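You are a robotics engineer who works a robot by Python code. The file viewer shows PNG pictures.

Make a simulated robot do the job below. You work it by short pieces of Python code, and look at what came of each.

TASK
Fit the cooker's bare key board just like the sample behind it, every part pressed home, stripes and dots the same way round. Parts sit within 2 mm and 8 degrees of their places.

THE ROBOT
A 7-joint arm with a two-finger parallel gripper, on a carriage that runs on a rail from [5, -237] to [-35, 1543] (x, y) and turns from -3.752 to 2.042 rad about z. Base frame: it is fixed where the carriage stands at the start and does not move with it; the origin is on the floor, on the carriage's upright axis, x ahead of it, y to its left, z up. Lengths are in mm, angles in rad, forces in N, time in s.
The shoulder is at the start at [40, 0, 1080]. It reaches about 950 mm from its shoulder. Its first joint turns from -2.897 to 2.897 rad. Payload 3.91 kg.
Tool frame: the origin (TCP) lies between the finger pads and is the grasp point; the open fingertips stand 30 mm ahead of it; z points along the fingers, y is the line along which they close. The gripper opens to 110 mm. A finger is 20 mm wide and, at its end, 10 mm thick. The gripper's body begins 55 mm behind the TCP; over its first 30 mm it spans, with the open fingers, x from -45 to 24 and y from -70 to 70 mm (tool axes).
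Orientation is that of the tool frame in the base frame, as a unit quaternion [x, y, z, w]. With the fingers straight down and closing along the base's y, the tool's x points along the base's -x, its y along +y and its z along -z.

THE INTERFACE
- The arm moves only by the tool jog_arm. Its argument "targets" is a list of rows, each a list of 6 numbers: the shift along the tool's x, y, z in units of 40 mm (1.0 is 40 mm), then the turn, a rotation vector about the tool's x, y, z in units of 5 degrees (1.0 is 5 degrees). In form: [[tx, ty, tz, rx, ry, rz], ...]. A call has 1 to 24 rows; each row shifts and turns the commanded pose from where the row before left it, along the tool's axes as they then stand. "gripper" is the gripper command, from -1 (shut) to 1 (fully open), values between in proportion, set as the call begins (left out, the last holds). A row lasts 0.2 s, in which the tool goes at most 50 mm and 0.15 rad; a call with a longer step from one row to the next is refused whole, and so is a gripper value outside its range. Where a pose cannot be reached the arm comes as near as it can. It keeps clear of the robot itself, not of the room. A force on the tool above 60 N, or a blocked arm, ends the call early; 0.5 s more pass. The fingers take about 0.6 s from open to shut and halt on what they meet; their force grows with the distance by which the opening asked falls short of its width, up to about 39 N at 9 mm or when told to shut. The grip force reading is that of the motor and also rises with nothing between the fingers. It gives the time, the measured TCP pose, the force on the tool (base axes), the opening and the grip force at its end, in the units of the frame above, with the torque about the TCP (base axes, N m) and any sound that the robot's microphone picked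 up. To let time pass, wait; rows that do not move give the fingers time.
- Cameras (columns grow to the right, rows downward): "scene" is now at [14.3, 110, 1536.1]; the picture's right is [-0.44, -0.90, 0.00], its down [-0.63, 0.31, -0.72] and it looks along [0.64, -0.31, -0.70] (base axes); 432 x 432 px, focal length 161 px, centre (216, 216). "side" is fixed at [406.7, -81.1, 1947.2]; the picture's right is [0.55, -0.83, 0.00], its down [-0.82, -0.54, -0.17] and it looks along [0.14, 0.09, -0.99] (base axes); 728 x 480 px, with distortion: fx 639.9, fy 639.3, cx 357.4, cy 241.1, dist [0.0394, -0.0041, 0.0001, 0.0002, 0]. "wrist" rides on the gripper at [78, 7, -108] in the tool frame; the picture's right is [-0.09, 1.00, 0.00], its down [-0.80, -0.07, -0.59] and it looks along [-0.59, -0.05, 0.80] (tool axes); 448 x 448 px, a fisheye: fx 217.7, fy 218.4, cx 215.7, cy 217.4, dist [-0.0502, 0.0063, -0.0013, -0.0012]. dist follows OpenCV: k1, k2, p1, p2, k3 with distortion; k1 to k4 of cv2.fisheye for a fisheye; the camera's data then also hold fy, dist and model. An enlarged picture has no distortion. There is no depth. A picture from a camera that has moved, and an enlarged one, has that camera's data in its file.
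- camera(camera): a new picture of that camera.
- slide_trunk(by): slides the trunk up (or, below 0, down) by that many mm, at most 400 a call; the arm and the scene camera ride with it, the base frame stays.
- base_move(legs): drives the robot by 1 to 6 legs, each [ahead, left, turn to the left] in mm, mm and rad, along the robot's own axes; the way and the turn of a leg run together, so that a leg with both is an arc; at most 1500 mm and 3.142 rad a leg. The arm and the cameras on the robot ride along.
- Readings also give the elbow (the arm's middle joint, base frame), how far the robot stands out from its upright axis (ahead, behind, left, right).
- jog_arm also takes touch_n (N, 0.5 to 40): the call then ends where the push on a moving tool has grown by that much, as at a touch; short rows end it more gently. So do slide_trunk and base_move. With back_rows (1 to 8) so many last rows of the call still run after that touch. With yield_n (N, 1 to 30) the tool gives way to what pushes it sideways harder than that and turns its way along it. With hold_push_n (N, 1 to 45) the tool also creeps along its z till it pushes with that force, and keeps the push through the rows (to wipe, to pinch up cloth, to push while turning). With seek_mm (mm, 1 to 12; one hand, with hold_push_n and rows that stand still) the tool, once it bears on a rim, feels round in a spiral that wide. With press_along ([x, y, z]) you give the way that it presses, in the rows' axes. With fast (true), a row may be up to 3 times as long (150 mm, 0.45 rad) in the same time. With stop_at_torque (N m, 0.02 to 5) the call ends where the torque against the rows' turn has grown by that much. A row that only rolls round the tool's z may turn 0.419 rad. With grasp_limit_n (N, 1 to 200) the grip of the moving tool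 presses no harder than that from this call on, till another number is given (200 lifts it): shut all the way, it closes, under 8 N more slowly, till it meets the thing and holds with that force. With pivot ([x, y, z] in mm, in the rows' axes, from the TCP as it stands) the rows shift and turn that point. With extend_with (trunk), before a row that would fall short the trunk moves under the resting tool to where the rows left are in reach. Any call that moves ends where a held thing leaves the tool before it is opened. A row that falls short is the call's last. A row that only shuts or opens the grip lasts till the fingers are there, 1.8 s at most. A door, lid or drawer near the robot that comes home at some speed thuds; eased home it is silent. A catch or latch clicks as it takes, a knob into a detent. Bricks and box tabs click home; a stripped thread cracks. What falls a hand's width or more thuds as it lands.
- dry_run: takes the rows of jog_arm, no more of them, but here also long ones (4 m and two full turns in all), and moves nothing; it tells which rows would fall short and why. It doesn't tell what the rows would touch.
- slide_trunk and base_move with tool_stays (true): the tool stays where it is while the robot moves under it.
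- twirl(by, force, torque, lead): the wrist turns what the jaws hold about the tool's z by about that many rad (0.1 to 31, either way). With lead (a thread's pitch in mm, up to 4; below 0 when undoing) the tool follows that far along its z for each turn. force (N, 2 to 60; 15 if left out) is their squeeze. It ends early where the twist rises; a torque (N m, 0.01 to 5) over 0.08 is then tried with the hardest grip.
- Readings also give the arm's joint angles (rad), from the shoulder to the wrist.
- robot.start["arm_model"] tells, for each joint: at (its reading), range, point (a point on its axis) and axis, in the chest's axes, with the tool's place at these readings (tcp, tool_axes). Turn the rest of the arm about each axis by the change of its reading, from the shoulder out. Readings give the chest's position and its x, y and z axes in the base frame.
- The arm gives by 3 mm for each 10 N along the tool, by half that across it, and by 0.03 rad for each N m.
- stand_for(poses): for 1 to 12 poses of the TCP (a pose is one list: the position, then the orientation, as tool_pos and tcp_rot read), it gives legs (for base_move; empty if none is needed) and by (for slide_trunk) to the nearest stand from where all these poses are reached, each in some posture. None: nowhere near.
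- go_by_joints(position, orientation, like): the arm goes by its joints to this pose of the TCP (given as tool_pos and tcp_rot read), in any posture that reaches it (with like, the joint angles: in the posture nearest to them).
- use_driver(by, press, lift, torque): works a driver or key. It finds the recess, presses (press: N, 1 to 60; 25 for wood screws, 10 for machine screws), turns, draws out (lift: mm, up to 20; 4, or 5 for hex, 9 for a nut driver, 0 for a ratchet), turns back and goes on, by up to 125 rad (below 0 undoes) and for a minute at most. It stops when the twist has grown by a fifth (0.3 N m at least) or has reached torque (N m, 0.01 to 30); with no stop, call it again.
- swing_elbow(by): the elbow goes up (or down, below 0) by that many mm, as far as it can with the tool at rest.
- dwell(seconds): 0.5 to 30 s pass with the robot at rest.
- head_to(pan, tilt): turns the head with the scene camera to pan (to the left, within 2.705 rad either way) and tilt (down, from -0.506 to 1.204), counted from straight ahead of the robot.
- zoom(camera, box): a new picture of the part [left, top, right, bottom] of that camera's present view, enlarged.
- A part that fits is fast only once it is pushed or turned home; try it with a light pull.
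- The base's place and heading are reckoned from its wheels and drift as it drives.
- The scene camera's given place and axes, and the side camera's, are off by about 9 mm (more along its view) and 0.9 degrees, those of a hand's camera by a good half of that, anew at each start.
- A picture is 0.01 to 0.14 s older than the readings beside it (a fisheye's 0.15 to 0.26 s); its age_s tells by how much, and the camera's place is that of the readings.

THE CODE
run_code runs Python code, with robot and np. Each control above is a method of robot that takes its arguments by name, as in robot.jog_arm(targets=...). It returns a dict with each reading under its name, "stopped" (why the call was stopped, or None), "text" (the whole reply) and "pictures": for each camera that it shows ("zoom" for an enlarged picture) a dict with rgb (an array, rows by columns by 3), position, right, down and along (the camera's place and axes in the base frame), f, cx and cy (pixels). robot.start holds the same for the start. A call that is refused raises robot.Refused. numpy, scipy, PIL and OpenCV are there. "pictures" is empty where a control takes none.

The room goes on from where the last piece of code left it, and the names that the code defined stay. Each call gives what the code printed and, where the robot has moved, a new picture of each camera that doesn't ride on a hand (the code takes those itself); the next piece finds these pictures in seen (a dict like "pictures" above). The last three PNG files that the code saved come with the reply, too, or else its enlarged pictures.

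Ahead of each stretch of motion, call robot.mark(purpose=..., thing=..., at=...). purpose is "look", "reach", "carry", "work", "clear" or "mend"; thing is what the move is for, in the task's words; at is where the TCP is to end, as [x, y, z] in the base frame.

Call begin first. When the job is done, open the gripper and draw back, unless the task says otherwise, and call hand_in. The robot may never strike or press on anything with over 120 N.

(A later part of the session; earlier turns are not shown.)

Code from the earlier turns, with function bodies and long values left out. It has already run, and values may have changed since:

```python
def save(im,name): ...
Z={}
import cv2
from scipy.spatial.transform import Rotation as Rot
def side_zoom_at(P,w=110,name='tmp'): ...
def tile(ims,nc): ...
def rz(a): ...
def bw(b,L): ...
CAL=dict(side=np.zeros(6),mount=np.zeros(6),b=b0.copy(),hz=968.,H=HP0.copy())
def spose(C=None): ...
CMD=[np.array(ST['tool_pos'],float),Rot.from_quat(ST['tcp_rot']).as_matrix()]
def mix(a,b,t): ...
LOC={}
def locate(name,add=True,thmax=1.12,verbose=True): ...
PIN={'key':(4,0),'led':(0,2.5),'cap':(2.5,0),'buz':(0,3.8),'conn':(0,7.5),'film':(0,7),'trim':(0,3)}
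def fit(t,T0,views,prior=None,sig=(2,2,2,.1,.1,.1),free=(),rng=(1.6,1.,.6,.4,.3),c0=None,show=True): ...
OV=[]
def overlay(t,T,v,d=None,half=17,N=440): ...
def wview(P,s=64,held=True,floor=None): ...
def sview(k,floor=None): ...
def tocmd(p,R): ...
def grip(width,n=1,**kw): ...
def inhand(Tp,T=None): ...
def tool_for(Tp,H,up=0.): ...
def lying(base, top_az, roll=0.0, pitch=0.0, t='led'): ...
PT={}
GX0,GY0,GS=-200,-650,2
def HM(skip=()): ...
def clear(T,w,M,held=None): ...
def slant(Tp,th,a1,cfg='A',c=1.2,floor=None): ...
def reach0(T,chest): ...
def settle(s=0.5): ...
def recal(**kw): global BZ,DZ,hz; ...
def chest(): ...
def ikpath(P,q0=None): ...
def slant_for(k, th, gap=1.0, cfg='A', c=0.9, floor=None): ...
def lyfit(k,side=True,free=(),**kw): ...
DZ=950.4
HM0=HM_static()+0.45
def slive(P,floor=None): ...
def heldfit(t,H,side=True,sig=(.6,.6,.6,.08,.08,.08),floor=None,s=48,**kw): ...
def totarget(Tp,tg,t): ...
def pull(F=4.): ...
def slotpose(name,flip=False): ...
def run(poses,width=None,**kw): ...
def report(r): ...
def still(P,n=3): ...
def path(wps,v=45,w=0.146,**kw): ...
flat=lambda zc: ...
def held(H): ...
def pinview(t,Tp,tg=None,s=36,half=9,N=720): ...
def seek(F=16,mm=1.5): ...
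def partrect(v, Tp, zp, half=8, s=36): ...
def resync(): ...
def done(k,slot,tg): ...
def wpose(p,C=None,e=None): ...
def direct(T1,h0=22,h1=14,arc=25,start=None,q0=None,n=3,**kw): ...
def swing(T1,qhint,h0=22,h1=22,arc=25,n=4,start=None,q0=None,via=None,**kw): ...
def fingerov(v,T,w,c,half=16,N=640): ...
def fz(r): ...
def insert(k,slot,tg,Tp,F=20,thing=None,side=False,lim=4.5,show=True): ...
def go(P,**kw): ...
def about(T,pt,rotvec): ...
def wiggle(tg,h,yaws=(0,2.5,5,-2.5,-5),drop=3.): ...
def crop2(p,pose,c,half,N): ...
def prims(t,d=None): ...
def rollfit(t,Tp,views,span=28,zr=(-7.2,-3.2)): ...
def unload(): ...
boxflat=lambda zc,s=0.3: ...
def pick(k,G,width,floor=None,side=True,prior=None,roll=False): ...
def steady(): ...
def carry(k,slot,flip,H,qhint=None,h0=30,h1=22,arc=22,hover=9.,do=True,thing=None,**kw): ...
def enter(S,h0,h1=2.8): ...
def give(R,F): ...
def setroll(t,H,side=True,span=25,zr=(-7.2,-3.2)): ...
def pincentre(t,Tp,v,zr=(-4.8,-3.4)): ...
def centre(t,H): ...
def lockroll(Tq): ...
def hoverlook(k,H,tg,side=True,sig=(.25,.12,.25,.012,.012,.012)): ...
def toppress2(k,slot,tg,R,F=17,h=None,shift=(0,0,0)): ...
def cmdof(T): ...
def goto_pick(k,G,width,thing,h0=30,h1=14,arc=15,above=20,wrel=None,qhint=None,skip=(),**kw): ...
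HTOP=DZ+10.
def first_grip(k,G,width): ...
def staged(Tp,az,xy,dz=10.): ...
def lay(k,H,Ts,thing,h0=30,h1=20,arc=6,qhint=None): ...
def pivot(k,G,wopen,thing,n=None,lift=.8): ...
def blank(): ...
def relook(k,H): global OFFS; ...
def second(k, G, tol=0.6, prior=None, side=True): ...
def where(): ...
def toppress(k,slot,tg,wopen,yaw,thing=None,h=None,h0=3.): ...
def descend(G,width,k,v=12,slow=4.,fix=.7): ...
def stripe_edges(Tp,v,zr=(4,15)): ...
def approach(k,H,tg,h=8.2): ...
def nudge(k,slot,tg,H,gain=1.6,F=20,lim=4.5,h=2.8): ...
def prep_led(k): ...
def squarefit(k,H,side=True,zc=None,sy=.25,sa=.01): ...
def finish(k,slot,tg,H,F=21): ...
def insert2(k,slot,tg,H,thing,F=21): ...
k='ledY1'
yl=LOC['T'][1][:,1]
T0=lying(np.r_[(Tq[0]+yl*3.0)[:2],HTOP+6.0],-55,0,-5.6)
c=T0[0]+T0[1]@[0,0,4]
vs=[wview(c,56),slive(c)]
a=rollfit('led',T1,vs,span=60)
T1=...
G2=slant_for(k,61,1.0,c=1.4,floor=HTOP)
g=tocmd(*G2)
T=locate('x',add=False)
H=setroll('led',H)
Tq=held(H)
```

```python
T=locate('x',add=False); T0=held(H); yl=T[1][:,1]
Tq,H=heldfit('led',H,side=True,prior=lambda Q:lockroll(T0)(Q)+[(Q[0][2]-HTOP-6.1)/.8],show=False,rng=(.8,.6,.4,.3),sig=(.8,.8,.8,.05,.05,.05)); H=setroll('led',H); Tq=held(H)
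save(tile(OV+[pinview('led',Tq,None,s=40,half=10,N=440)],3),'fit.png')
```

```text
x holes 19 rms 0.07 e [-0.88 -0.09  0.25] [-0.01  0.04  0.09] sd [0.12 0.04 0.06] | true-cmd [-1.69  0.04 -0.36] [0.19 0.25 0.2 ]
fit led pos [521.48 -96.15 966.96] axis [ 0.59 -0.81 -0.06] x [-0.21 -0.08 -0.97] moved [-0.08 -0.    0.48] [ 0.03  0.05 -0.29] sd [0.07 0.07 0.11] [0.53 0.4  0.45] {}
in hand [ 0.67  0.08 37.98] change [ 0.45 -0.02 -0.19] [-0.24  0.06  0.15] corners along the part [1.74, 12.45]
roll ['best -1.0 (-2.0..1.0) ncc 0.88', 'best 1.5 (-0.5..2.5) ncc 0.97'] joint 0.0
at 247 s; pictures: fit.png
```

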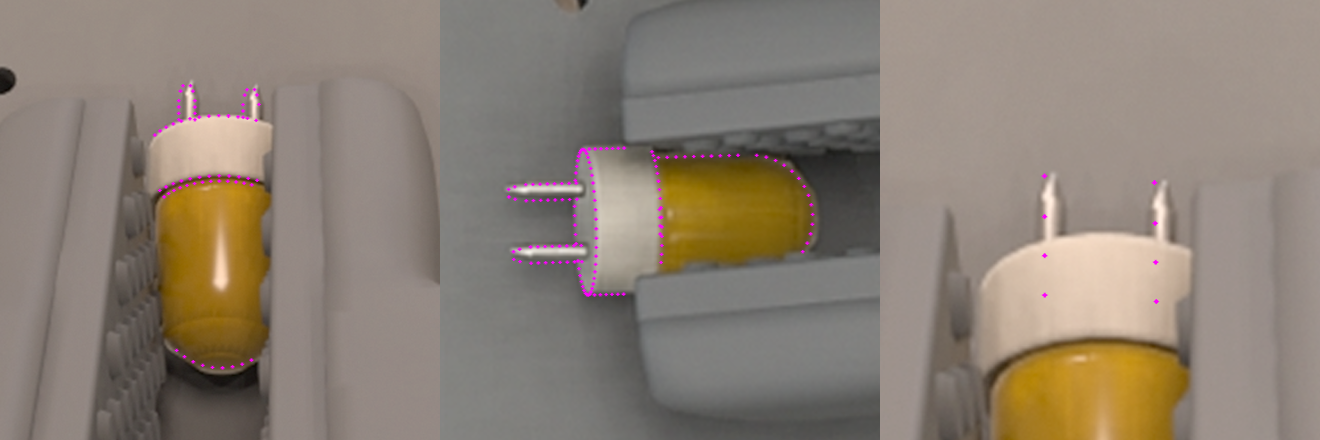

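```python
Tq=held(H); ray=Tq[0]-LOC['pose'][0]; ray/=np.linalg.norm(ray); H=inhand((Tq[0]+ray*.2+LOC['T'][1][:,1]*.2,Tq[1]))
tg=carry(k,'lY1',0,H,qhint=[-0.76,0.46,0,1.88,-0.77,0.41,1.17],do=False); blank()
```

```text
swing 20 err 0.0 max step [0.08 0.03 0.02 0.06 0.09 0.13 0.05] end [-0.96  0.46 -0.26  1.87 -0.49  0.38  0.94]
seat clear {'fing': 1.0, 'body': 66.9, 'motor': 93.2, 'cam': 148.5, 'wrist': 123.8}
{'fing': (4.8, 0.0), 'body': (33.1, 0.0), 'motor': (14.5, 0.0), 'cam': (130.0, 0.0), 'wrist': (39.3, 0.0), 'part': (4.3, 0.0)}
[[ 0.06  0.86 -0.08  1.42  0.74  1.73  0.56]
 [-0.16  0.73 -0.13  1.38  0.54  1.65  0.72]
 [-0.49  0.62 -0.17  1.4   0.19  1.42  0.85]
 [-0.76  0.5  -0.19  1.58 -0.14  1.02  0.9 ]
 [-0.91  0.43 -0.21  1.81 -0.41  0.53  0.9 ]]
at 247 s; pictures: a.png
```

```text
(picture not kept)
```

```python
tg=carry(k,'lY1',0,H,qhint=[-0.76,0.46,0,1.88,-0.77,0.41,1.17],thing='yellow LED')
Tq,H2=hoverlook(k,H,tg,side=False)
c=Tq[0]+Tq[1]@[0,0,-3]; rollfit('led',held(H),[wview(c,60)],span=20)
save(tile(OV+[pinview('led',held(H),tg,s=40,half=10,N=440),pinview('led',Tq,tg,s=40,half=10,N=440)],3),'a.png')
```

```text
swing 20 err 0.0 max step [0.08 0.03 0.02 0.06 0.09 0.13 0.05] end [-0.96  0.46 -0.26  1.87 -0.49  0.38  0.94]
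seat clear {'fing': 1.0, 'body': 66.9, 'motor': 93.2, 'cam': 148.5, 'wrist': 123.8}
rows 23 clear {'fing': (4.8, 0.0), 'body': (33.1, 0.0), 'motor': (14.5, 0.0), 'cam': (130.0, 0.0), 'wrist': (39.3, 0.0), 'part': (4.3, 0.0)}
t 251.6 d_cmd [-3.   0.5 -0.8] F [0.4, -0.4, -0.3] w 8.6 q [-0.96  0.46 -0.25  1.87 -0.5   0.37  0.95]  mean force: [0.03, -0.05, -0.33]
x holes 20 rms 0.22 e [-0.37  0.32  0.42] [-0.08  0.1  -0.06] sd [0.05 0.04 0.07] | true-cmd [-3.36  0.18 -0.39] [ 0.08  0.05 -0.04]
as gripped: tips to target [[2.99, -0.11, -8.9], [2.99, -0.11, -8.91]] turn [-0.08 -0.05  0.04]
fit led pos [524.75 162.23 982.86] axis [0. 0. 1.] x [ 1.    0.02 -0.  ] moved [-0.   -0.    0.04] [-0.09 -0.01  0.  ] sd [0.21 0.1  0.13] [0.47 0.62 0.11] {}
in hand [ 0.56  0.25 38.12] change [-0.02 -0.01 -0.04] [ 0.07  0.01 -0.05] corners along the part [1.8, 12.51]
tips to target [[2.99, -0.09, -8.94], [2.99, -0.09, -8.94]] turn [ 0.01 -0.03  0.04]
roll ['best 1.0 (0.0..1.5) ncc 0.85'] joint 1.0
at 252 s; pictures: scene, side, a.png
```

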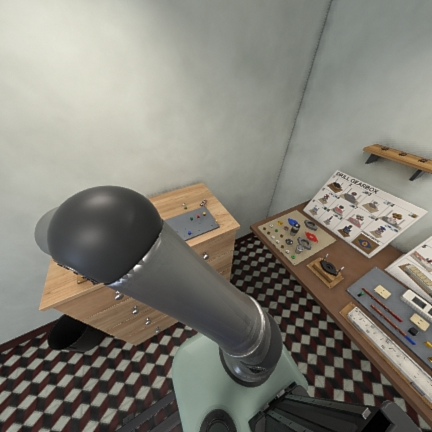

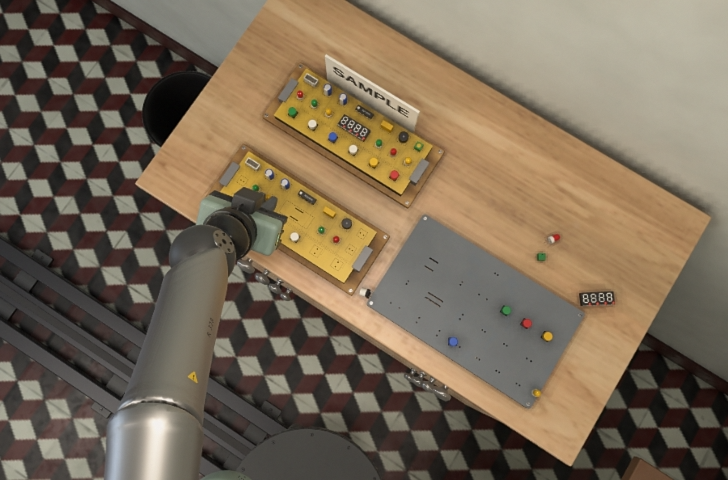

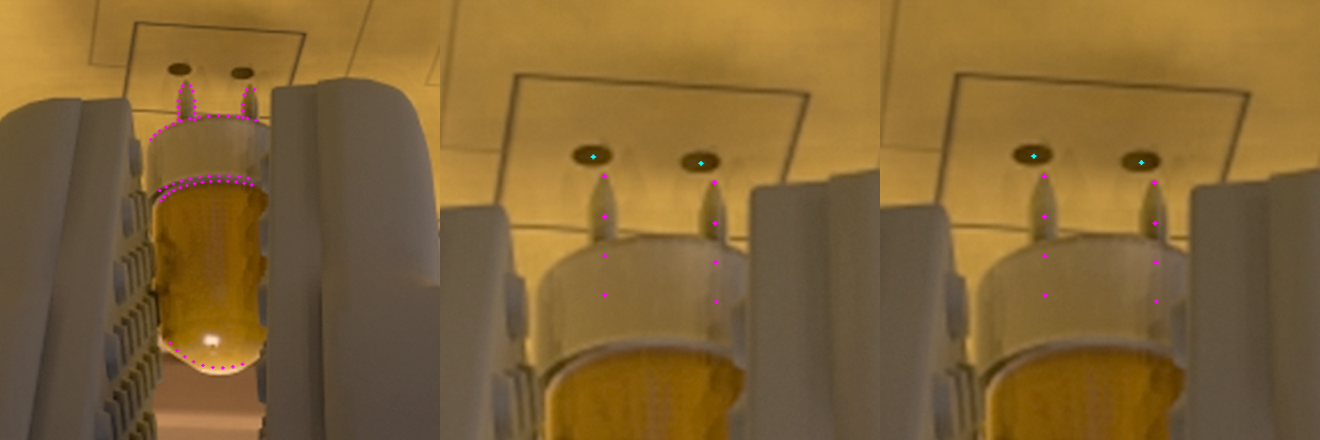

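```python
H=H2; Tp=approach(k,H,tg); ok=insert2(k,'lY1',tg,H,'yellow LED'); print(ok)
```

```text
t 253.0 d_cmd [-2.5  1.1 -0.9] F [-0.1, 0.0, 0.8] w 8.6 q [-0.95  0.47 -0.25  1.87 -0.5   0.37  0.94]  mean force: [-0.42, -0.22, -0.33]
x holes 21 rms 0.12 e [-1.65  0.49 -0.78] [-0.1   0.1  -0.02] sd [0.05 0.03 0.07] | true-cmd [-3.2   0.77 -0.47] [ 0.07  0.06 -0.08]
tips to target [[-0.16, -0.57, -8.11], [-0.17, -0.57, -8.11]] turn [ 0.01 -0.01  0.04]
t 254.7 d_cmd [-2.2  0.9  1.2] F [0.6, 0.6, 3.4] w 8.6 q [-0.96  0.48 -0.26  1.87 -0.51  0.36  0.95]  mean force: [0.23, -0.42, 2.82]
x holes 17 rms 0.13 e [-0.53  0.96  0.22] [-0.15  0.03  0.07] sd [0.05 0.03 0.08] | true-cmd [-3.37  0.43  1.52] [ 0.12 -0.1  -0.11]
tips to target [[0.08, 0.31, -4.85], [0.07, 0.31, -4.85]] turn [-0.06  0.15  0.02]
t 255.8 d_cmd [-3.8  0.4  6.6] F [-3.2, -0.9, 12.6] w 8.6 q [-0.97  0.48 -0.27  1.88 -0.51  0.34  0.96]  heard: snap
t 256.7 d_cmd [-1.7  1.2 -2. ] F [0.2, 0.3, -6.2] w 8.6 q [-0.96  0.48 -0.25  1.87 -0.5   0.36  0.95]  mean force: [0.58, 0.23, -4.78]
x holes 17 rms 0.23 e [-0.62  0.36 -0.49] [-0.09 -0.09 -0.03] sd [0.05 0.04 0.08] | true-cmd [-2.92  1.18 -1.61] [-0.05  0.3  -0.12]
tips to target [[0.06, -0.29, -0.3], [0.06, -0.29, -0.29]] turn [ 0.12 -0.24  0.04]
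True
at 257 s; pictures: scene, side, a.png
```

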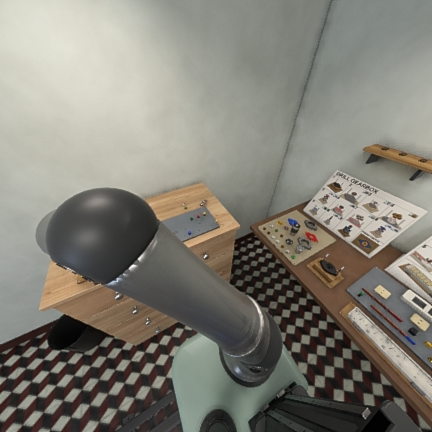

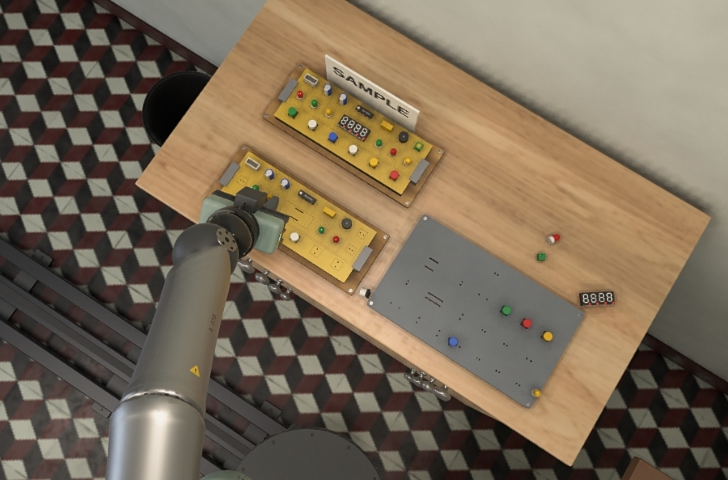

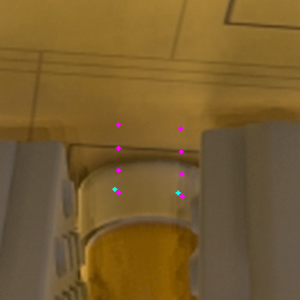

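```python
unload(); k='ledR1'
z=side_zoom_at(PT[k][0]+[5,-3,0],w=80,name='n_ledR1b'); v=dict(p=z,pose=spose(),floor=None); Z['n_'+k]=z
T0=lying([720.2,-234.2,DZ+6.05],-31,0,-5.6); r=rollfit('led',T0,[v],span=88); T0=(T0[0],T0[1]@rz(np.radians(r)))
T1=fit('led',T0,[v],prior=lambda T:[(T[0][2]-DZ-6.05)/.1,(T[1][2,2]+np.sin(np.radians(5.6)))/.01]+lockroll(T0)(T)); rollfit('led',T1,[v],span=30); o1=OV[0]
PT[k]=T1; G=slant(T1,5,9,c=1.5); print(clear(G,18,HM([k])),reach0(G,chest()))
for sgn in(1,-1):
    print(np.array([[HM0[int((x-GX0)*GS),int((sgn*y-GY0)*GS)] for x in range(-30,31,5)] for y in range(113,124)]).round(1))
zt=side_zoom_at(PT['trim'][0],w=60,name='n_trimb'); zc=side_zoom_at(bw(CAL['b'],(0,-112))[0],w=80,name='clampR')
save(tile([o1,cv2.resize(zt['rgb'],(667,440)),cv2.resize(zc['rgb'],(667,440))],3) if 0 else np.hstack([o1,cv2.resize(zt['rgb'],(667,440)),cv2.resize(zc['rgb'],(667,440))]),'fit.png')
```

```text
roll ['best -13.0 (-13.5..-11.0) ncc 0.94'] joint -13.0
fit led pos [ 719.8  -234.14  956.45] axis [ 0.85 -0.51 -0.09] x [-0.19 -0.15 -0.97] moved [-0.39  0.07  0.06] [-0.19 -0.32  0.03] sd [0.07 0.07 0.13] [0.29 0.45 0.49] {}
roll ['best 0.0 (-0.5..2.5) ncc 0.94'] joint 0.0
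{'fing': 1.5, 'body': 81.0, 'motor': 85.9, 'cam': 127.6, 'wrist': 126.8} (array([ 0.06,  0.99, -0.  ,  0.88,  0.04,  1.35,  0.47]), np.float64(3.5925091341577167e-13))
[[  0.4   0.4   0.4   0.4   0.4   0.4   0.4   0.4   0.4   0.4   0.4   0.4   0.4]
 [  0.4   0.4   0.4   0.4   0.4   0.4   0.4   0.4   0.4   0.4   0.4   0.4   0.4]
 [  0.4   0.4   0.4   0.4   0.4   0.4   0.4   0.4   0.4   0.4   0.4   0.4   0.4]
 [  0.4   0.4   5.    5.    5.    5.    5.    5.    5.    5.    0.4   0.4   0.4]
 [  0.4   0.4   5.    5.    5.    5.    5.    5.    5.    5.    0.4   0.4   0.4]
 [  0.4   0.4   5.    5.    5.    5.    5.    5.    5.    5.    0.4   0.4   0.4]
 [  0.4   0.4   5.    5.    5.    5.    5.    5.    5.    5.    0.4   0.4   0.4]
 [-13.6 -13.6   5.    5.    5.    5.    5.    5.    5.    5.  -13.6 -13.6 -13.6]
 [-13.6 -13.6   5.    5.    5.    5.    5.    5.    5.    5.  -13.6 -13.6 -13.6]
 [-13.6 -13.6   5.    5.    5.    5.    5.    5.    5.    5.  -13.6 -13.6 -13.6]
 [-13.6 -13.6   5.    5.    5.    5.    5.    5.    5.    5.  -13.6 -13.6 -13.6]]
[[  0.4   0.4   0.4   0.4   0.4   0.4   0.4   0.4   0.4   0.4   0.4   0.4   0.4]
 [  0.4   0.4   0.4   0.4   0.4   0.4   0.4   0.4   0.4   0.4   0.4   0.4   0.4]
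 [  0.4   0.4   0.4   0.4   0.4   0.4   0.4   0.4   0.4   0.4   0.4   0.4   0.4]
 [  0.4   0.4   0.4   0.4   0.4   0.4   0.4   0.4   0.4   0.4   0.4   0.4   0.4]
 [  0.4   0.4   5.    5.    5.    5.    5.    5.    5.    5.    0.4   0.4   0.4]
 [  0.4   0.4   5.    5.    5.    5.    5.    5.    5.    5.    0.4   0.4   0.4]
 [  0.4   0.4   5.    5.    5.    5.    5.    5.    5.    5.    0.4   0.4   0.4]
 [  0.4   0.4   5.    5.    5.    5.    5.    5.    5.    5.    0.4   0.4   0.4]
 [-13.6 -13.6   5.    5.    5.    5.    5.    5.    5.    5.  -13.6 -13.6 -13.6]
 [-13.6 -13.6   5.    5.    5.    5.    5.    5.    5.    5.  -13.6 -13.6 -13.6]
 [-13.6 -13.6   5.    5.    5.    5.    5.    5.    5.    5.  -13.6 -13.6 -13.6]]
at 257 s; pictures: fit.png
```

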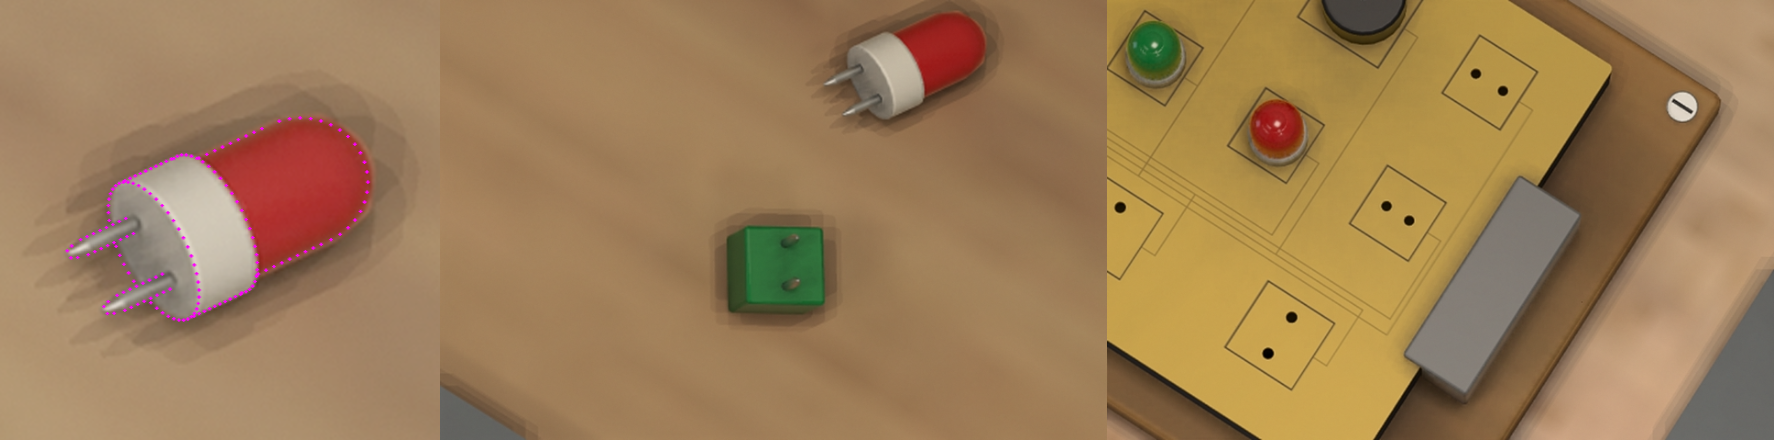

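```python
T=goto_pick(k,G,18,'red LED lying on the desk',skip=['ledY1'],wrel=15,arc=20)
PT[k]=lyfit(k,prior=lambda T:[(T[0][2]-DZ-6.05)/.15,(T[1][2,2]+np.sin(np.radians(5.6)))/.01]+lockroll(PT[k])(T))
c=PT[k][0]+PT[k][1]@[0,0,-3]; rollfit('led',PT[k],[wview(c,60),sview('n_'+k)],span=30); o=list(OV)
vt=wview(PT['trim'][0],56); Z['n_trim']=zt
T0=(np.array([689.8,-237.3,DZ+9.8]),PT['trim'][1]); print(T0[1], PIN['trim'])
save(tile(o+[overlay('trim',T0,vt) if 0 else cv2.resize(vt['p']['rgb'],(440,440))],3),'fit.png')
```

```text
direct 15 err 0.0 max step [0.12 0.09 0.04 0.15 0.1  0.11 0.1 ] end [ 0.02  0.99 -0.11  0.83  0.13  1.4   0.43]
t 258.4 d_cmd [-2.2 -0.4  2. ] F [-0.4, 0.7, 0.8] w 14.6 q [-0.9   0.43 -0.21  1.85 -0.46  0.43  0.88]  
rows 16 clear {'fing': (21.7, 12.7), 'body': (93.2, 0.0), 'motor': (106.1, 12.7), 'cam': (142.0, 4.3), 'wrist': (142.4, 12.7)}
t 261.8 d_cmd [-0.5  0.7 -1.3] F [0.0, -0.1, -0.3] w 17.7 q [ 0.02  0.98 -0.11  0.86  0.14  1.39  0.42]  mean force: [-0.07, 0.17, 0.2]
x holes 12 rms 0.07 e [-0.49  0.73 -0.24] [-0.04  0.12 -0.04] sd [0.25 0.16 0.22] | true-cmd [-1.87  0.32 -1.31] [ 0.21 -0.16  0.3 ]
fit led pos [ 719.82 -234.16  956.44] axis [ 0.86 -0.51 -0.09] x [-0.19 -0.15 -0.97] moved [0.05 0.01 0.03] [-0.12 -0.25  0.27] sd [0.07 0.06 0.16] [0.26 0.4  0.32] {}
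roll ['best 2.5 (1.0..3.5) ncc 0.95', 'best 0.5 (-0.5..2.0) ncc 0.94'] joint 1.5
[[ 0.84  0.54  0.  ]
 [ 0.54 -0.84  0.  ]
 [ 0.    0.   -1.  ]] (0, 3)
at 262 s; pictures: scene, side, fit.png
```

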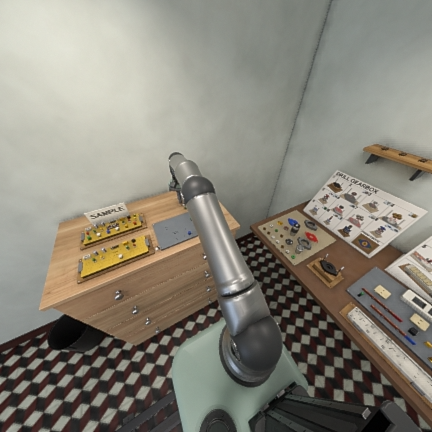

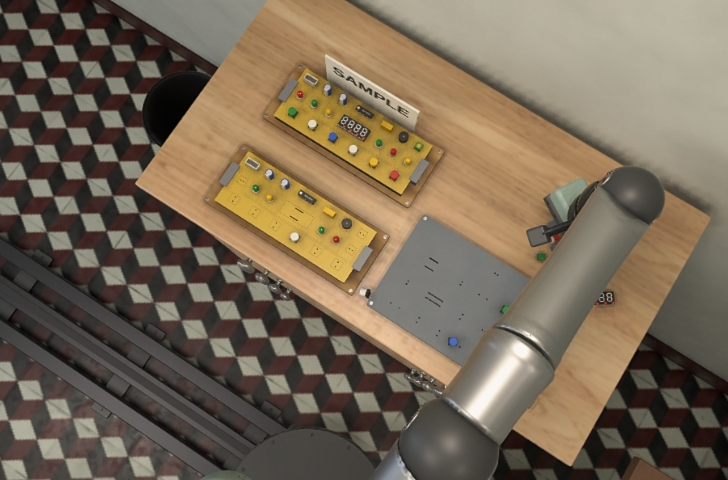

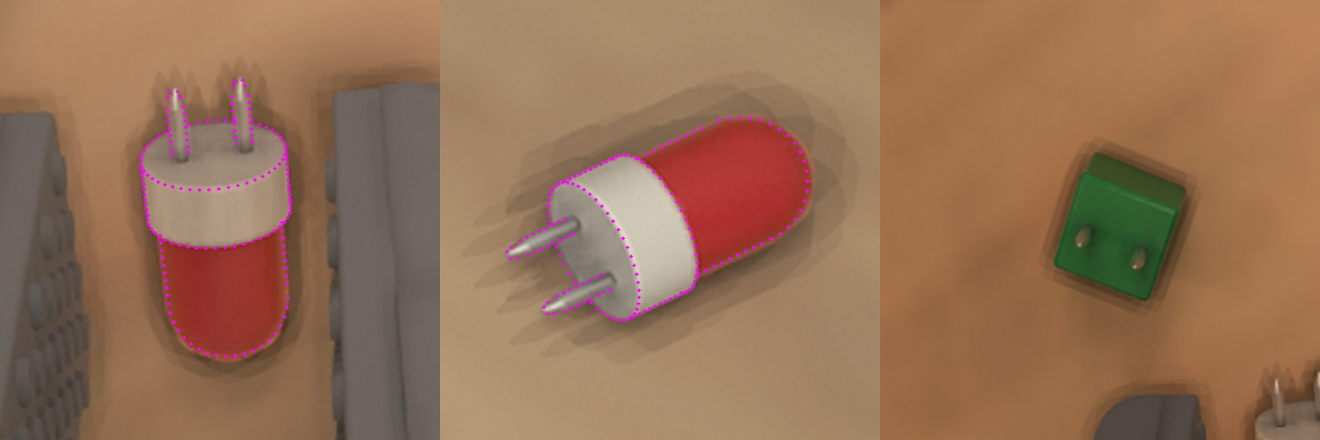

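```python
print(prims('trim'))
y=np.array([np.cos(np.radians(32)),np.sin(np.radians(32)),0]); z_=np.array([0,0,-1.]); T0=(np.array([689.8,-237.3,DZ+9.8]),np.c_[np.cross(y,z_),y,z_])
VT=[vt,sview('n_trim')]
Tt=fit('trim',T0,VT,prior=lambda T:[T[1][0,2]/.005,T[1][1,2]/.005],sig=(1.5,1.5,1.5,.1,.1,.1),free=('a','b')); o=list(OV); PT['trim']=Tt
G=slant(PT[k],5,9,c=1.5); H=first_grip(k,G,18)
Ts=staged(held(H),-55,(520,-98)); Ts=(np.r_[Ts[0][:2],HTOP+5.5],Ts[1])
r=lay(k,H,Ts,'red LED'); settle(); Tq=relook(k,H); PT[k]=(np.r_[PT[k][0][:2],HTOP+6.0],PT[k][1]); save(tile(o,2),'fit.png')
```

```text
[('box', 5.45, 5.5, 0, 9.8), ('pin', 0, -3, 0.62, -6.1, 0), ('pin', 0, 3, 0.62, -6.1, 0)]
fit trim pos [ 689.83 -236.9   961.02] axis [ 0. -0. -1.] x [-0.54  0.84 -0.  ] moved [0.03 0.4  0.82] [-0.02 -0.01  0.7 ] sd [0.07 0.08 0.31] [0.24 0.24 0.51] {'a': 5.32, 'b': 5.39}
clear at grasp {'fing': 1.5, 'body': 78.8, 'motor': 85.9, 'cam': 127.6, 'wrist': 124.9}
t 263.9 d_cmd [-2.   1.8  0. ] F [0.1, -0.6, 0.6] w 17.7 q [ 0.02  0.99 -0.11  0.88  0.13  1.35  0.42]  
x holes 10 rms 0.07 e [-0.64  0.86  0.11] [ 0.02  0.02 -0.02] sd [0.25 0.13 0.25] | true-cmd [-2.72  0.58 -0.65] [-0.02 -0.11  0.33]
off plan [-0.84  0.22  0.35]
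t 264.5 d_cmd [-1.6  0.9 -1.2] F [0.4, -0.3, -0.4] w 17.7 q [ 0.02  1.   -0.11  0.87  0.13  1.36  0.42]  
t 265.1 d_cmd [-1.5  0.8 -1.4] F [0.7, 0.3, 0.0] w 9.6 q [ 0.02  1.   -0.11  0.87  0.13  1.35  0.43]  mean force: [-0.06, -0.12, -0.15]
x holes 10 rms 0.08 e [-0.29  0.99 -0.71] [-0.02 -0.02  0.11] sd [0.24 0.13 0.25] | true-cmd [-2.24  0.25 -0.77] [-0.02 -0.07 -0.17]
vs plan [ 0.48 -0.34 -0.11]
fit led pos [ 720.35 -234.91  956.48] axis [ 0.85 -0.52 -0.09] x [-0.19 -0.15 -0.97] moved [ 0.53 -0.75  0.05] [-0.07  0.02 -0.81] sd [0.14 0.18 0.21] [0.59 0.66 0.97] {}
in hand [-0.86 -0.24 26.09] change [-0.83 -0.24 -0.12] [ 0.   -0.02  0.81] corners along the part [-10.86, 9.14]
direct 11 err 0.0 max step [0.06 0.1  0.01 0.18 0.01 0.08 0.1 ] end [-0.31  0.46 -0.17  1.83  0.19  0.91  0.99]
rows 18 clear {'fing': (1.0, 14.7), 'body': (84.2, 14.7), 'motor': (85.3, 14.7), 'cam': (124.7, 14.7), 'wrist': (127.7, 14.7), 'part': (-0.2, 14.7)}
t 268.8 d_cmd [-1.1 -0.2 -1.9] F [0.2, -0.2, -0.6] w 9.6 q [-0.3   0.46 -0.16  1.84  0.19  0.9   0.98]  mean force: [0.03, 0.06, -0.11]
x holes 11 rms 0.12 e [0.33 0.91 0.89] [0.01 0.1  0.01] sd [0.15 0.09 0.04] | true-cmd [-1.68 -0.58 -0.22] [ 0.03 -0.04  0.09]
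part vs planned [ 0.23 -0.97 -0.02]
at 269 s; pictures: scene, side, fit.png
```

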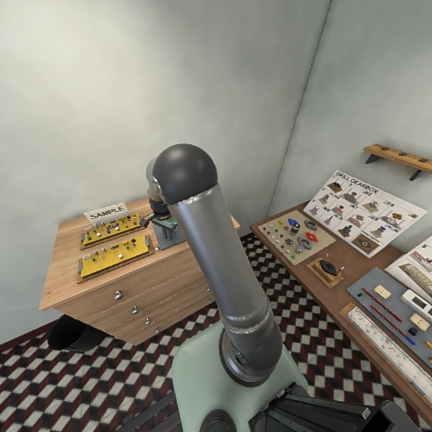

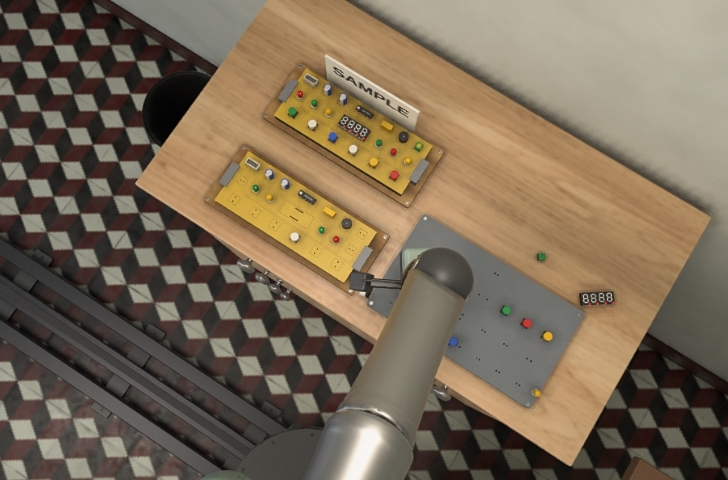

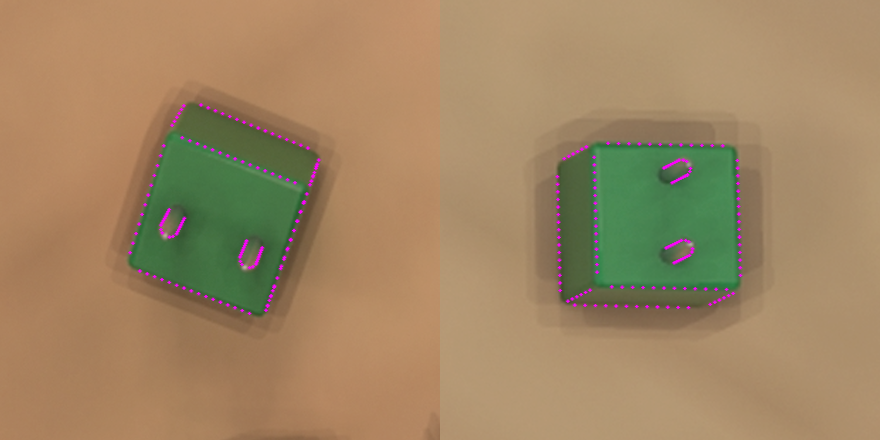

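```python
G2=slant_for(k,61,1.2,c=1.4,floor=HTOP); print(clear(G2,17.5,HM([k])))
T=pivot(k,G2,17.5,'red LED')
def refit_led(k,side=True):
    yl=LOC['T'][1][:,1]; c=PT[k][0]+PT[k][1]@[0,0,4]; vs=[wview(c,56)]+([slive(c)] if side else []); T0=PT[k]
    pr=lambda T0:(lambda T:[(T[0][2]-HTOP-6.0)/.2,(T[1][2,2]+np.sin(np.radians(5.6)))/.01]+lockroll(T0)(T))
    T1=fit('led',T0,vs,sig=(1.5,1.5,1.5,.06,.06,.06),prior=pr(T0),show=False)
    a=rollfit('led',T1,vs,span=50); T1=(T1[0],T1[1]@rz(np.radians(a)))
    T1=fit('led',T1,vs,sig=(1.5,1.5,1.5,.06,.06,.06),rng=(.6,.4,.3),prior=pr(T1)); print(inhand(T1)); return T1
T1=refit_led(k)
```

```text
a1 12.0
{'fing': 1.4, 'body': 29.5, 'motor': 10.9, 'cam': 126.5, 'wrist': 28.7}
rows 14 clear {'fing': (1.0, 0.0), 'body': (29.7, 10.7), 'motor': (11.1, 10.7), 'cam': (124.7, 0.0), 'wrist': (31.5, 10.7)}
t 272.5 d_cmd [-0.5 -1.2 -0.5] F [0.2, 0.2, -0.8] w 17.5 q [0.17 0.87 0.07 1.45 0.67 1.65 0.6 ]  mean force: [0.23, 0.4, -0.1]
x holes 17 rms 0.14 e [-0.15  0.16  1.55] [ 0.11  0.01 -0.04] sd [0.14 0.04 0.06] | true-cmd [-1.43 -0.86 -0.51] [ 0.16 -0.12  0.36]
fit led pos [520.13 -98.31 966.12] axis [ 0.57 -0.82 -0.09] x [-0.24 -0.05 -0.97] moved [-0.15  0.63 -0.34] [ 0.31  0.25 -0.33] sd [0.05 0.05 0.1 ] [0.37 0.27 0.32] {}
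roll ['best 2.5 (1.0..4.5) ncc 0.96', 'best 3.0 (1.0..4.5) ncc 0.97'] joint 2.5
fit led pos [520.18 -98.27 966.12] axis [ 0.56 -0.82 -0.09] x [-0.2  -0.03 -0.98] moved [-0.01 -0.   -0.01] [ 0.03  0.07 -0.46] sd [0.05 0.05 0.09] [0.36 0.27 0.3 ] {}
(array([ 0.75,  0.86, 39.92]), array([[-0.81, -0.16, -0.56],
       [-0.18,  0.98, -0.02],
       [ 0.56,  0.09, -0.83]]))
at 273 s; pictures: scene, side, fit.png
```

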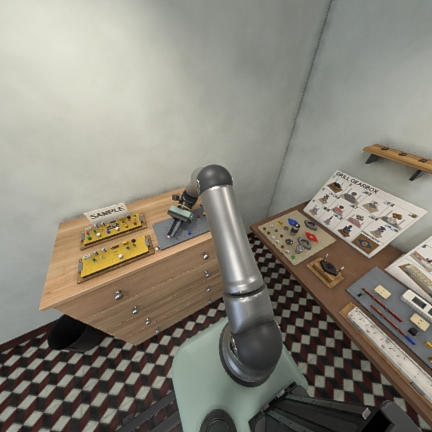

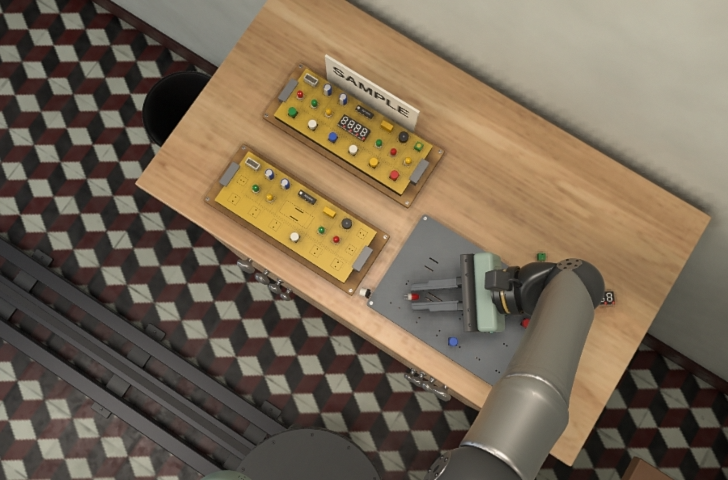

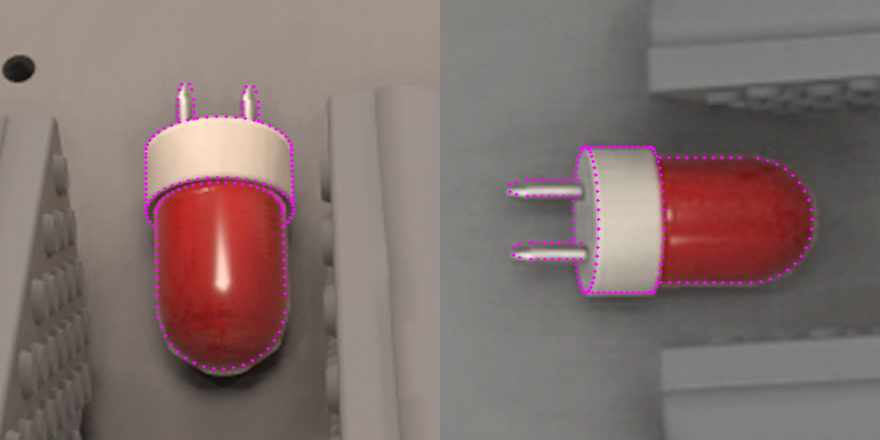

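```python
PT[k]=T1; G2=slant_for(k,61,1.7,c=1.4,floor=HTOP)
g=tocmd(*G2); print(g[0]-CMD[0]); run([g,g]); 
grip(0,n=2); T=locate('x',add=False); H=inhand(PT[k]); print(H[0]); H=(H[0]*[1,0,1]+[0,.25,0],H[1]); T0=held(H)
Tq,H=heldfit('led',H,side=True,prior=lambda Q:lockroll(T0)(Q)+[(Q[0][2]-HTOP-6.2)/.5,(Q[1][:,2]@T[1][:,1])/.02],show=False,rng=(.8,.6,.4,.3),sig=(.8,.8,.8,.05,.05,.05)); H=setroll('led',H); Tq=held(H)
print('pin line vs closing',np.degrees(np.arcsin((Tq[1][:,0]@LOC['T'][1][:,1]))))
save(tile(OV+[pinview('led',Tq,None,s=40,half=10,N=440)],3),'fit.png')
I=tool_for(slotpose('lR1',0),H); print(I[1][:,2],I[1][:,0],[clear(I,w,HM([k]))['fing'] for w in (8.6,10,12,13,14,16)],reach0(I,chest()))
```

```text
a1 12.6
[-0.54  1.17  0.31]
t 273.2 d_cmd [-1.5 -0.2 -1.1] F [0.4, -0.5, -0.1] w 17.5 q [0.17 0.86 0.07 1.47 0.69 1.64 0.62]  
t 273.9 d_cmd [-1.4 -0.4 -1.1] F [-0.5, -0.2, 1.0] w 8.4 q [0.17 0.86 0.07 1.47 0.69 1.64 0.62]  mean force: [-0.04, -0.36, 0.13]
x holes 17 rms 0.10 e [-0.08  0.05 -0.16] [0.01 0.06 0.02] sd [0.14 0.05 0.06] | true-cmd [-1.97 -0.81 -0.96] [0.03 0.34 0.21]
[ 0.05  0.47 38.44]
fit led pos [519.82 -98.23 965.87] axis [ 0.56 -0.83 -0.07] x [-0.19 -0.05 -0.98] moved [-0.21  0.12 -0.04] [-1.18 -0.77 -0.31] sd [0.08 0.07 0.12] [0.6  0.42 0.49] {}
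in hand [-0.07  0.19 38.78] change [-0.11 -0.06  0.33] [-0.27 -1.4   0.17] corners along the part [1.91, 12.76]
roll ['best -2.0 (-3.0..0.0) ncc 0.93', 'best 1.0 (0.0..3.0) ncc 0.96'] joint 0.0
pin line vs closing -10.128478353735446
[ 0.53  0.11 -0.84] [-0.82 -0.17 -0.54] [1.4, 1.4, 1.4, 1.4, 0.2, -3.1] (array([-0.84,  0.55, -0.  ,  1.74, -0.75,  0.5 ,  1.24]), np.float64(2.310208654661632e-13))
at 274 s; pictures: scene, side, fit.png
```

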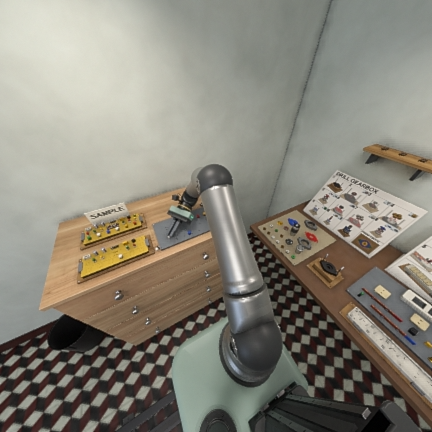

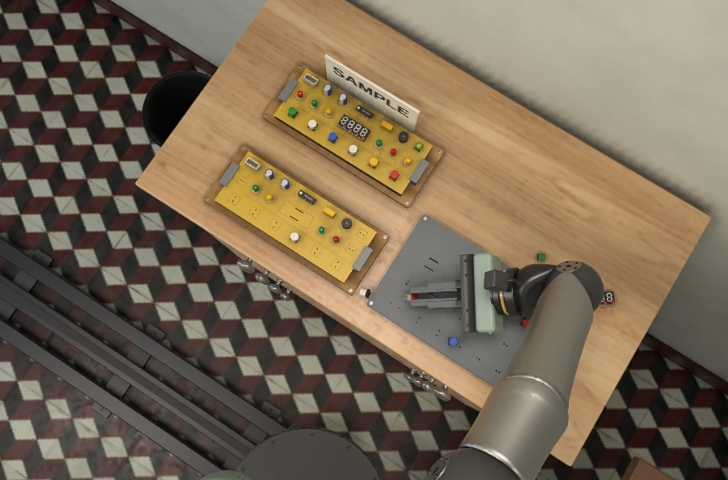

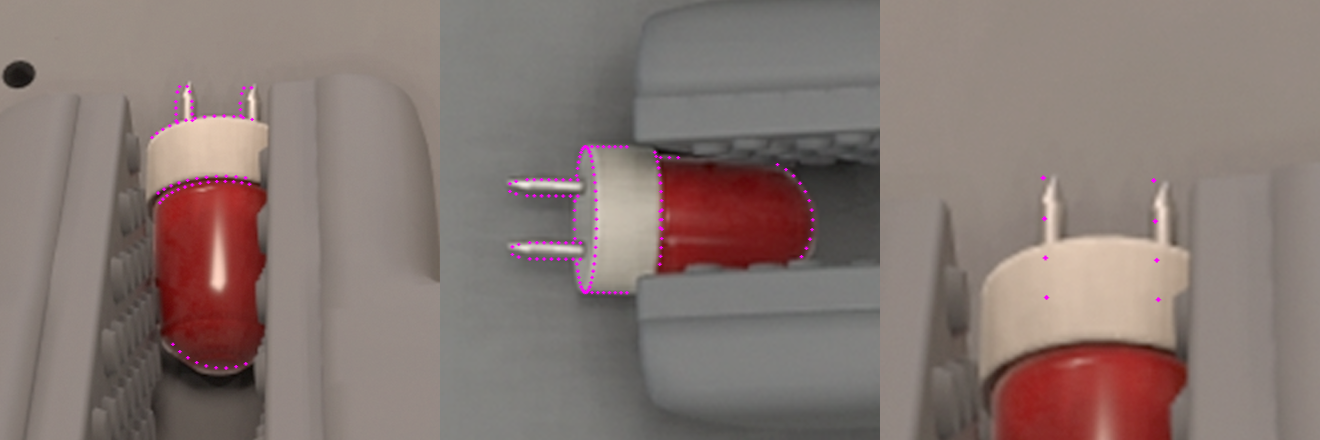

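```python
T=LOC['T']; yl=T[1][:,1]; T0=held(H); T0=(T0[0]+yl*.15,Rot.from_rotvec([0,0,np.radians(-2.5)]).as_matrix()@T0[1]); H=inhand(T0)
Tq,H=heldfit('led',H,side=True,prior=lambda Q:lockroll(T0)(Q)+[(Q[0][2]-HTOP-6.0)/.4],show=False,rng=(.5,.4,.3),sig=(.4,.4,.4,.04,.04,.04)); H=setroll('led',H); Tq=held(H)
o=OV+[pinview('led',Tq,None,s=40,half=10,N=440)]
I=tool_for(slotpose('lR1',0),H); print([clear(I,w,HM([k]))['fing'] for w in (8.6,10,12,13,14,16)])
tg=carry(k,'lR1',0,H,qhint=[-0.84,0.55,0,1.74,-0.75,0.5,1.24],do=False); save(tile(o,3),'fit.png')
```

```text
fit led pos [520.06 -98.03 965.86] axis [ 0.51 -0.86 -0.07] x [-0.2  -0.03 -0.98] moved [-0.02  0.03 -0.02] [ 0.07  0.14 -1.08] sd [0.08 0.07 0.11] [0.52 0.34 0.48] {}
in hand [-0.05  0.51 38.8 ] change [0.01 0.16 0.03] [-0.91  0.15  0.58] corners along the part [1.93, 12.81]
roll ['best 3.0 (1.0..5.0) ncc 0.95', 'best 0.5 (-1.0..2.0) ncc 0.96'] joint 1.5
[0.6, 0.5, 0.4, -0.3, -1.9, -4.2]
swing 20 err 0.0 max step [0.09 0.03 0.02 0.05 0.09 0.12 0.06] end [-0.95  0.56 -0.12  1.7  -0.66  0.56  1.18]
seat clear {'fing': -4.2, 'body': 78.5, 'motor': 92.4, 'cam': 149.6, 'wrist': 129.5}
{'fing': (5.4, 0.0), 'body': (33.4, 0.0), 'motor': (14.9, 0.0), 'cam': (130.4, 0.0), 'wrist': (32.9, 0.0), 'part': (4.0, 0.0)}
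[[ 0.17  0.84  0.07  1.46  0.69  1.65  0.63]
 [-0.06  0.72  0.03  1.39  0.48  1.6   0.81]
 [-0.41  0.64 -0.01  1.35  0.13  1.45  0.97]
 [-0.7   0.57 -0.03  1.45 -0.23  1.14  1.04]
 [-0.9   0.53 -0.08  1.64 -0.56  0.7   1.11]]
at 274 s; pictures: fit.png
```

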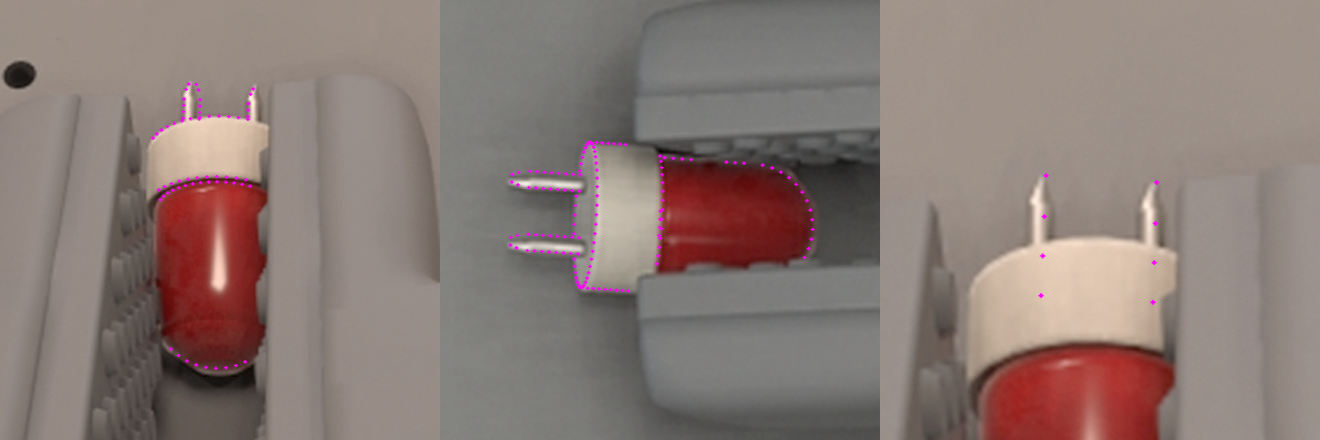

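```python
H=(H[0]+[0,-.12,0],H[1])
tg=carry(k,'lR1',0,H,qhint=[-0.84,0.55,0,1.74,-0.75,0.5,1.24],thing='red LED')
Tq,H2=hoverlook(k,H,tg,side=False,sig=(.25,.12,.25,.025,.025,.025))
c=Tq[0]+Tq[1]@[0,0,-3]; rollfit('led',held(H),[wview(c,60)],span=20)
save(tile(OV+[pinview('led',held(H),tg,s=40,half=10,N=440),pinview('led',Tq,tg,s=40,half=10,N=440)],3),'a.png')
```

```text
swing 20 err 0.0 max step [0.09 0.03 0.02 0.05 0.09 0.12 0.06] end [-0.95  0.56 -0.12  1.69 -0.66  0.57  1.18]
seat clear {'fing': -4.2, 'body': 78.5, 'motor': 92.4, 'cam': 149.6, 'wrist': 129.4}
rows 23 clear {'fing': (5.4, 0.0), 'body': (33.4, 0.0), 'motor': (14.9, 0.0), 'cam': (130.4, 0.0), 'wrist': (32.9, 0.0), 'part': (4.0, 0.0)}
t 278.6 d_cmd [-2.3 -0.2  1.1] F [0.6, -0.2, -0.5] w 8.4 q [-0.96  0.56 -0.12  1.7  -0.66  0.56  1.18]  mean force: [0.16, -0.21, -0.13]
x holes 14 rms 0.12 e [-0.4   0.41 -0.42] [-0.06  0.05 -0.05] sd [0.08 0.04 0.12] | true-cmd [-3.12  0.19  0.55] [0.14 0.21 0.03]
as gripped: tips to target [[2.86, -0.19, -9.77], [2.86, -0.19, -9.78]] turn [-0.14 -0.21 -0.03]
fit led pos [523.77 216.31 983.79] axis [0.   0.01 1.  ] x [ 1.    0.02 -0.  ] moved [0.03 0.16 0.1 ] [-0.98 -0.13  0.  ] sd [0.22 0.12 0.13] [0.65 1.13 0.11] {}
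in hand [-0.15  0.38 38.74] change [-0.1  -0.01 -0.06] [ 0.83  0.04 -0.54] corners along the part [1.81, 12.7]
tips to target [[2.79, -0.09, -9.91], [2.8, -0.09, -9.84]] turn [ 0.85 -0.07 -0.03]
roll ['best 0.0 (-0.5..1.0) ncc 0.83'] joint 0.0
at 279 s; pictures: scene, side, a.png
```

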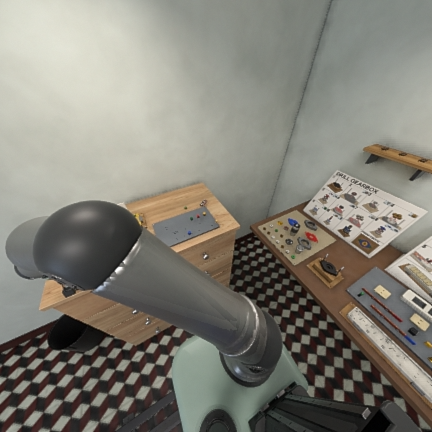

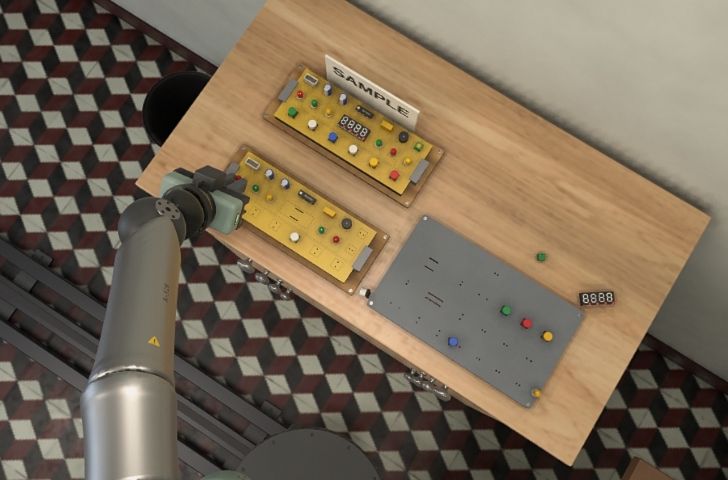

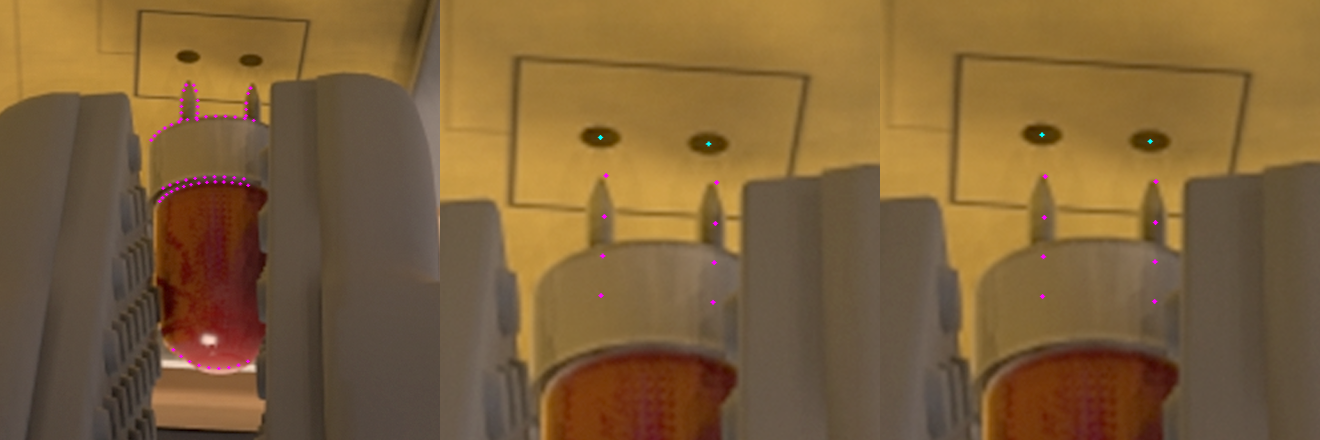

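```python
H=(H2[0]+[0,-.08,0],H2[1]); Tp=approach(k,H,tg); ok=insert2(k,'lR1',tg,H,'red LED'); print(ok)
```

```text
t 280.0 d_cmd [-2.3  0.6  0.1] F [-0.8, -0.1, 0.5] w 8.4 q [-0.96  0.56 -0.13  1.71 -0.66  0.54  1.19]  mean force: [0.09, 0.13, 0.48]
x holes 13 rms 0.13 e [-0.21  0.98 -0.  ] [-0.18  0.09  0.02] sd [0.08 0.04 0.12] | true-cmd [-3.32 -0.21 -0.04] [ 0.   -0.01  0.05]
tips to target [[0.06, 0.48, -7.7], [0.06, 0.48, -7.69]] turn [ 0.13  0.21 -0.02]
t 281.5 d_cmd [-3.   1.   2.4] F [0.8, -0.8, 3.9] w 8.4 q [-0.95  0.56 -0.13  1.71 -0.66  0.53  1.19]  mean force: [0.17, -0.34, 3.64]
x holes 11 rms 0.09 e [ 0.53  0.8  -0.09] [-0.09  0.02 -0.09] sd [0.17 0.06 0.22] | true-cmd [-3.21  0.19  2.23] [ 0.11 -0.07  0.11]
tips to target [[-0.16, -0.5, -5.09], [-0.15, -0.5, -5.1]] turn [-0.11  0.07 -0.06]
t 282.6 d_cmd [-3.7 -0.2  6.8] F [-3.4, -1.8, 14.6] w 8.4 q [-0.96  0.57 -0.14  1.71 -0.67  0.52  1.21]  heard: snap
t 283.5 d_cmd [-2.1  0.7 -1.9] F [-0.9, -0.3, -3.8] w 8.4 q [-0.95  0.57 -0.13  1.71 -0.65  0.53  1.18]  mean force: [0.1, -0.14, -3.89]
x holes 11 rms 0.24 e [-0.61  0.47 -0.21] [-0.05 -0.02 -0.03] sd [0.18 0.06 0.22] | true-cmd [-2.69  0.17 -1.46] [0.02 0.32 0.09]
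tips to target [[-0.24, -0.39, 0.03], [-0.23, -0.39, 0.03]] turn [-0.02 -0.32 -0.04]
True
at 284 s; pictures: scene, side, a.png
```

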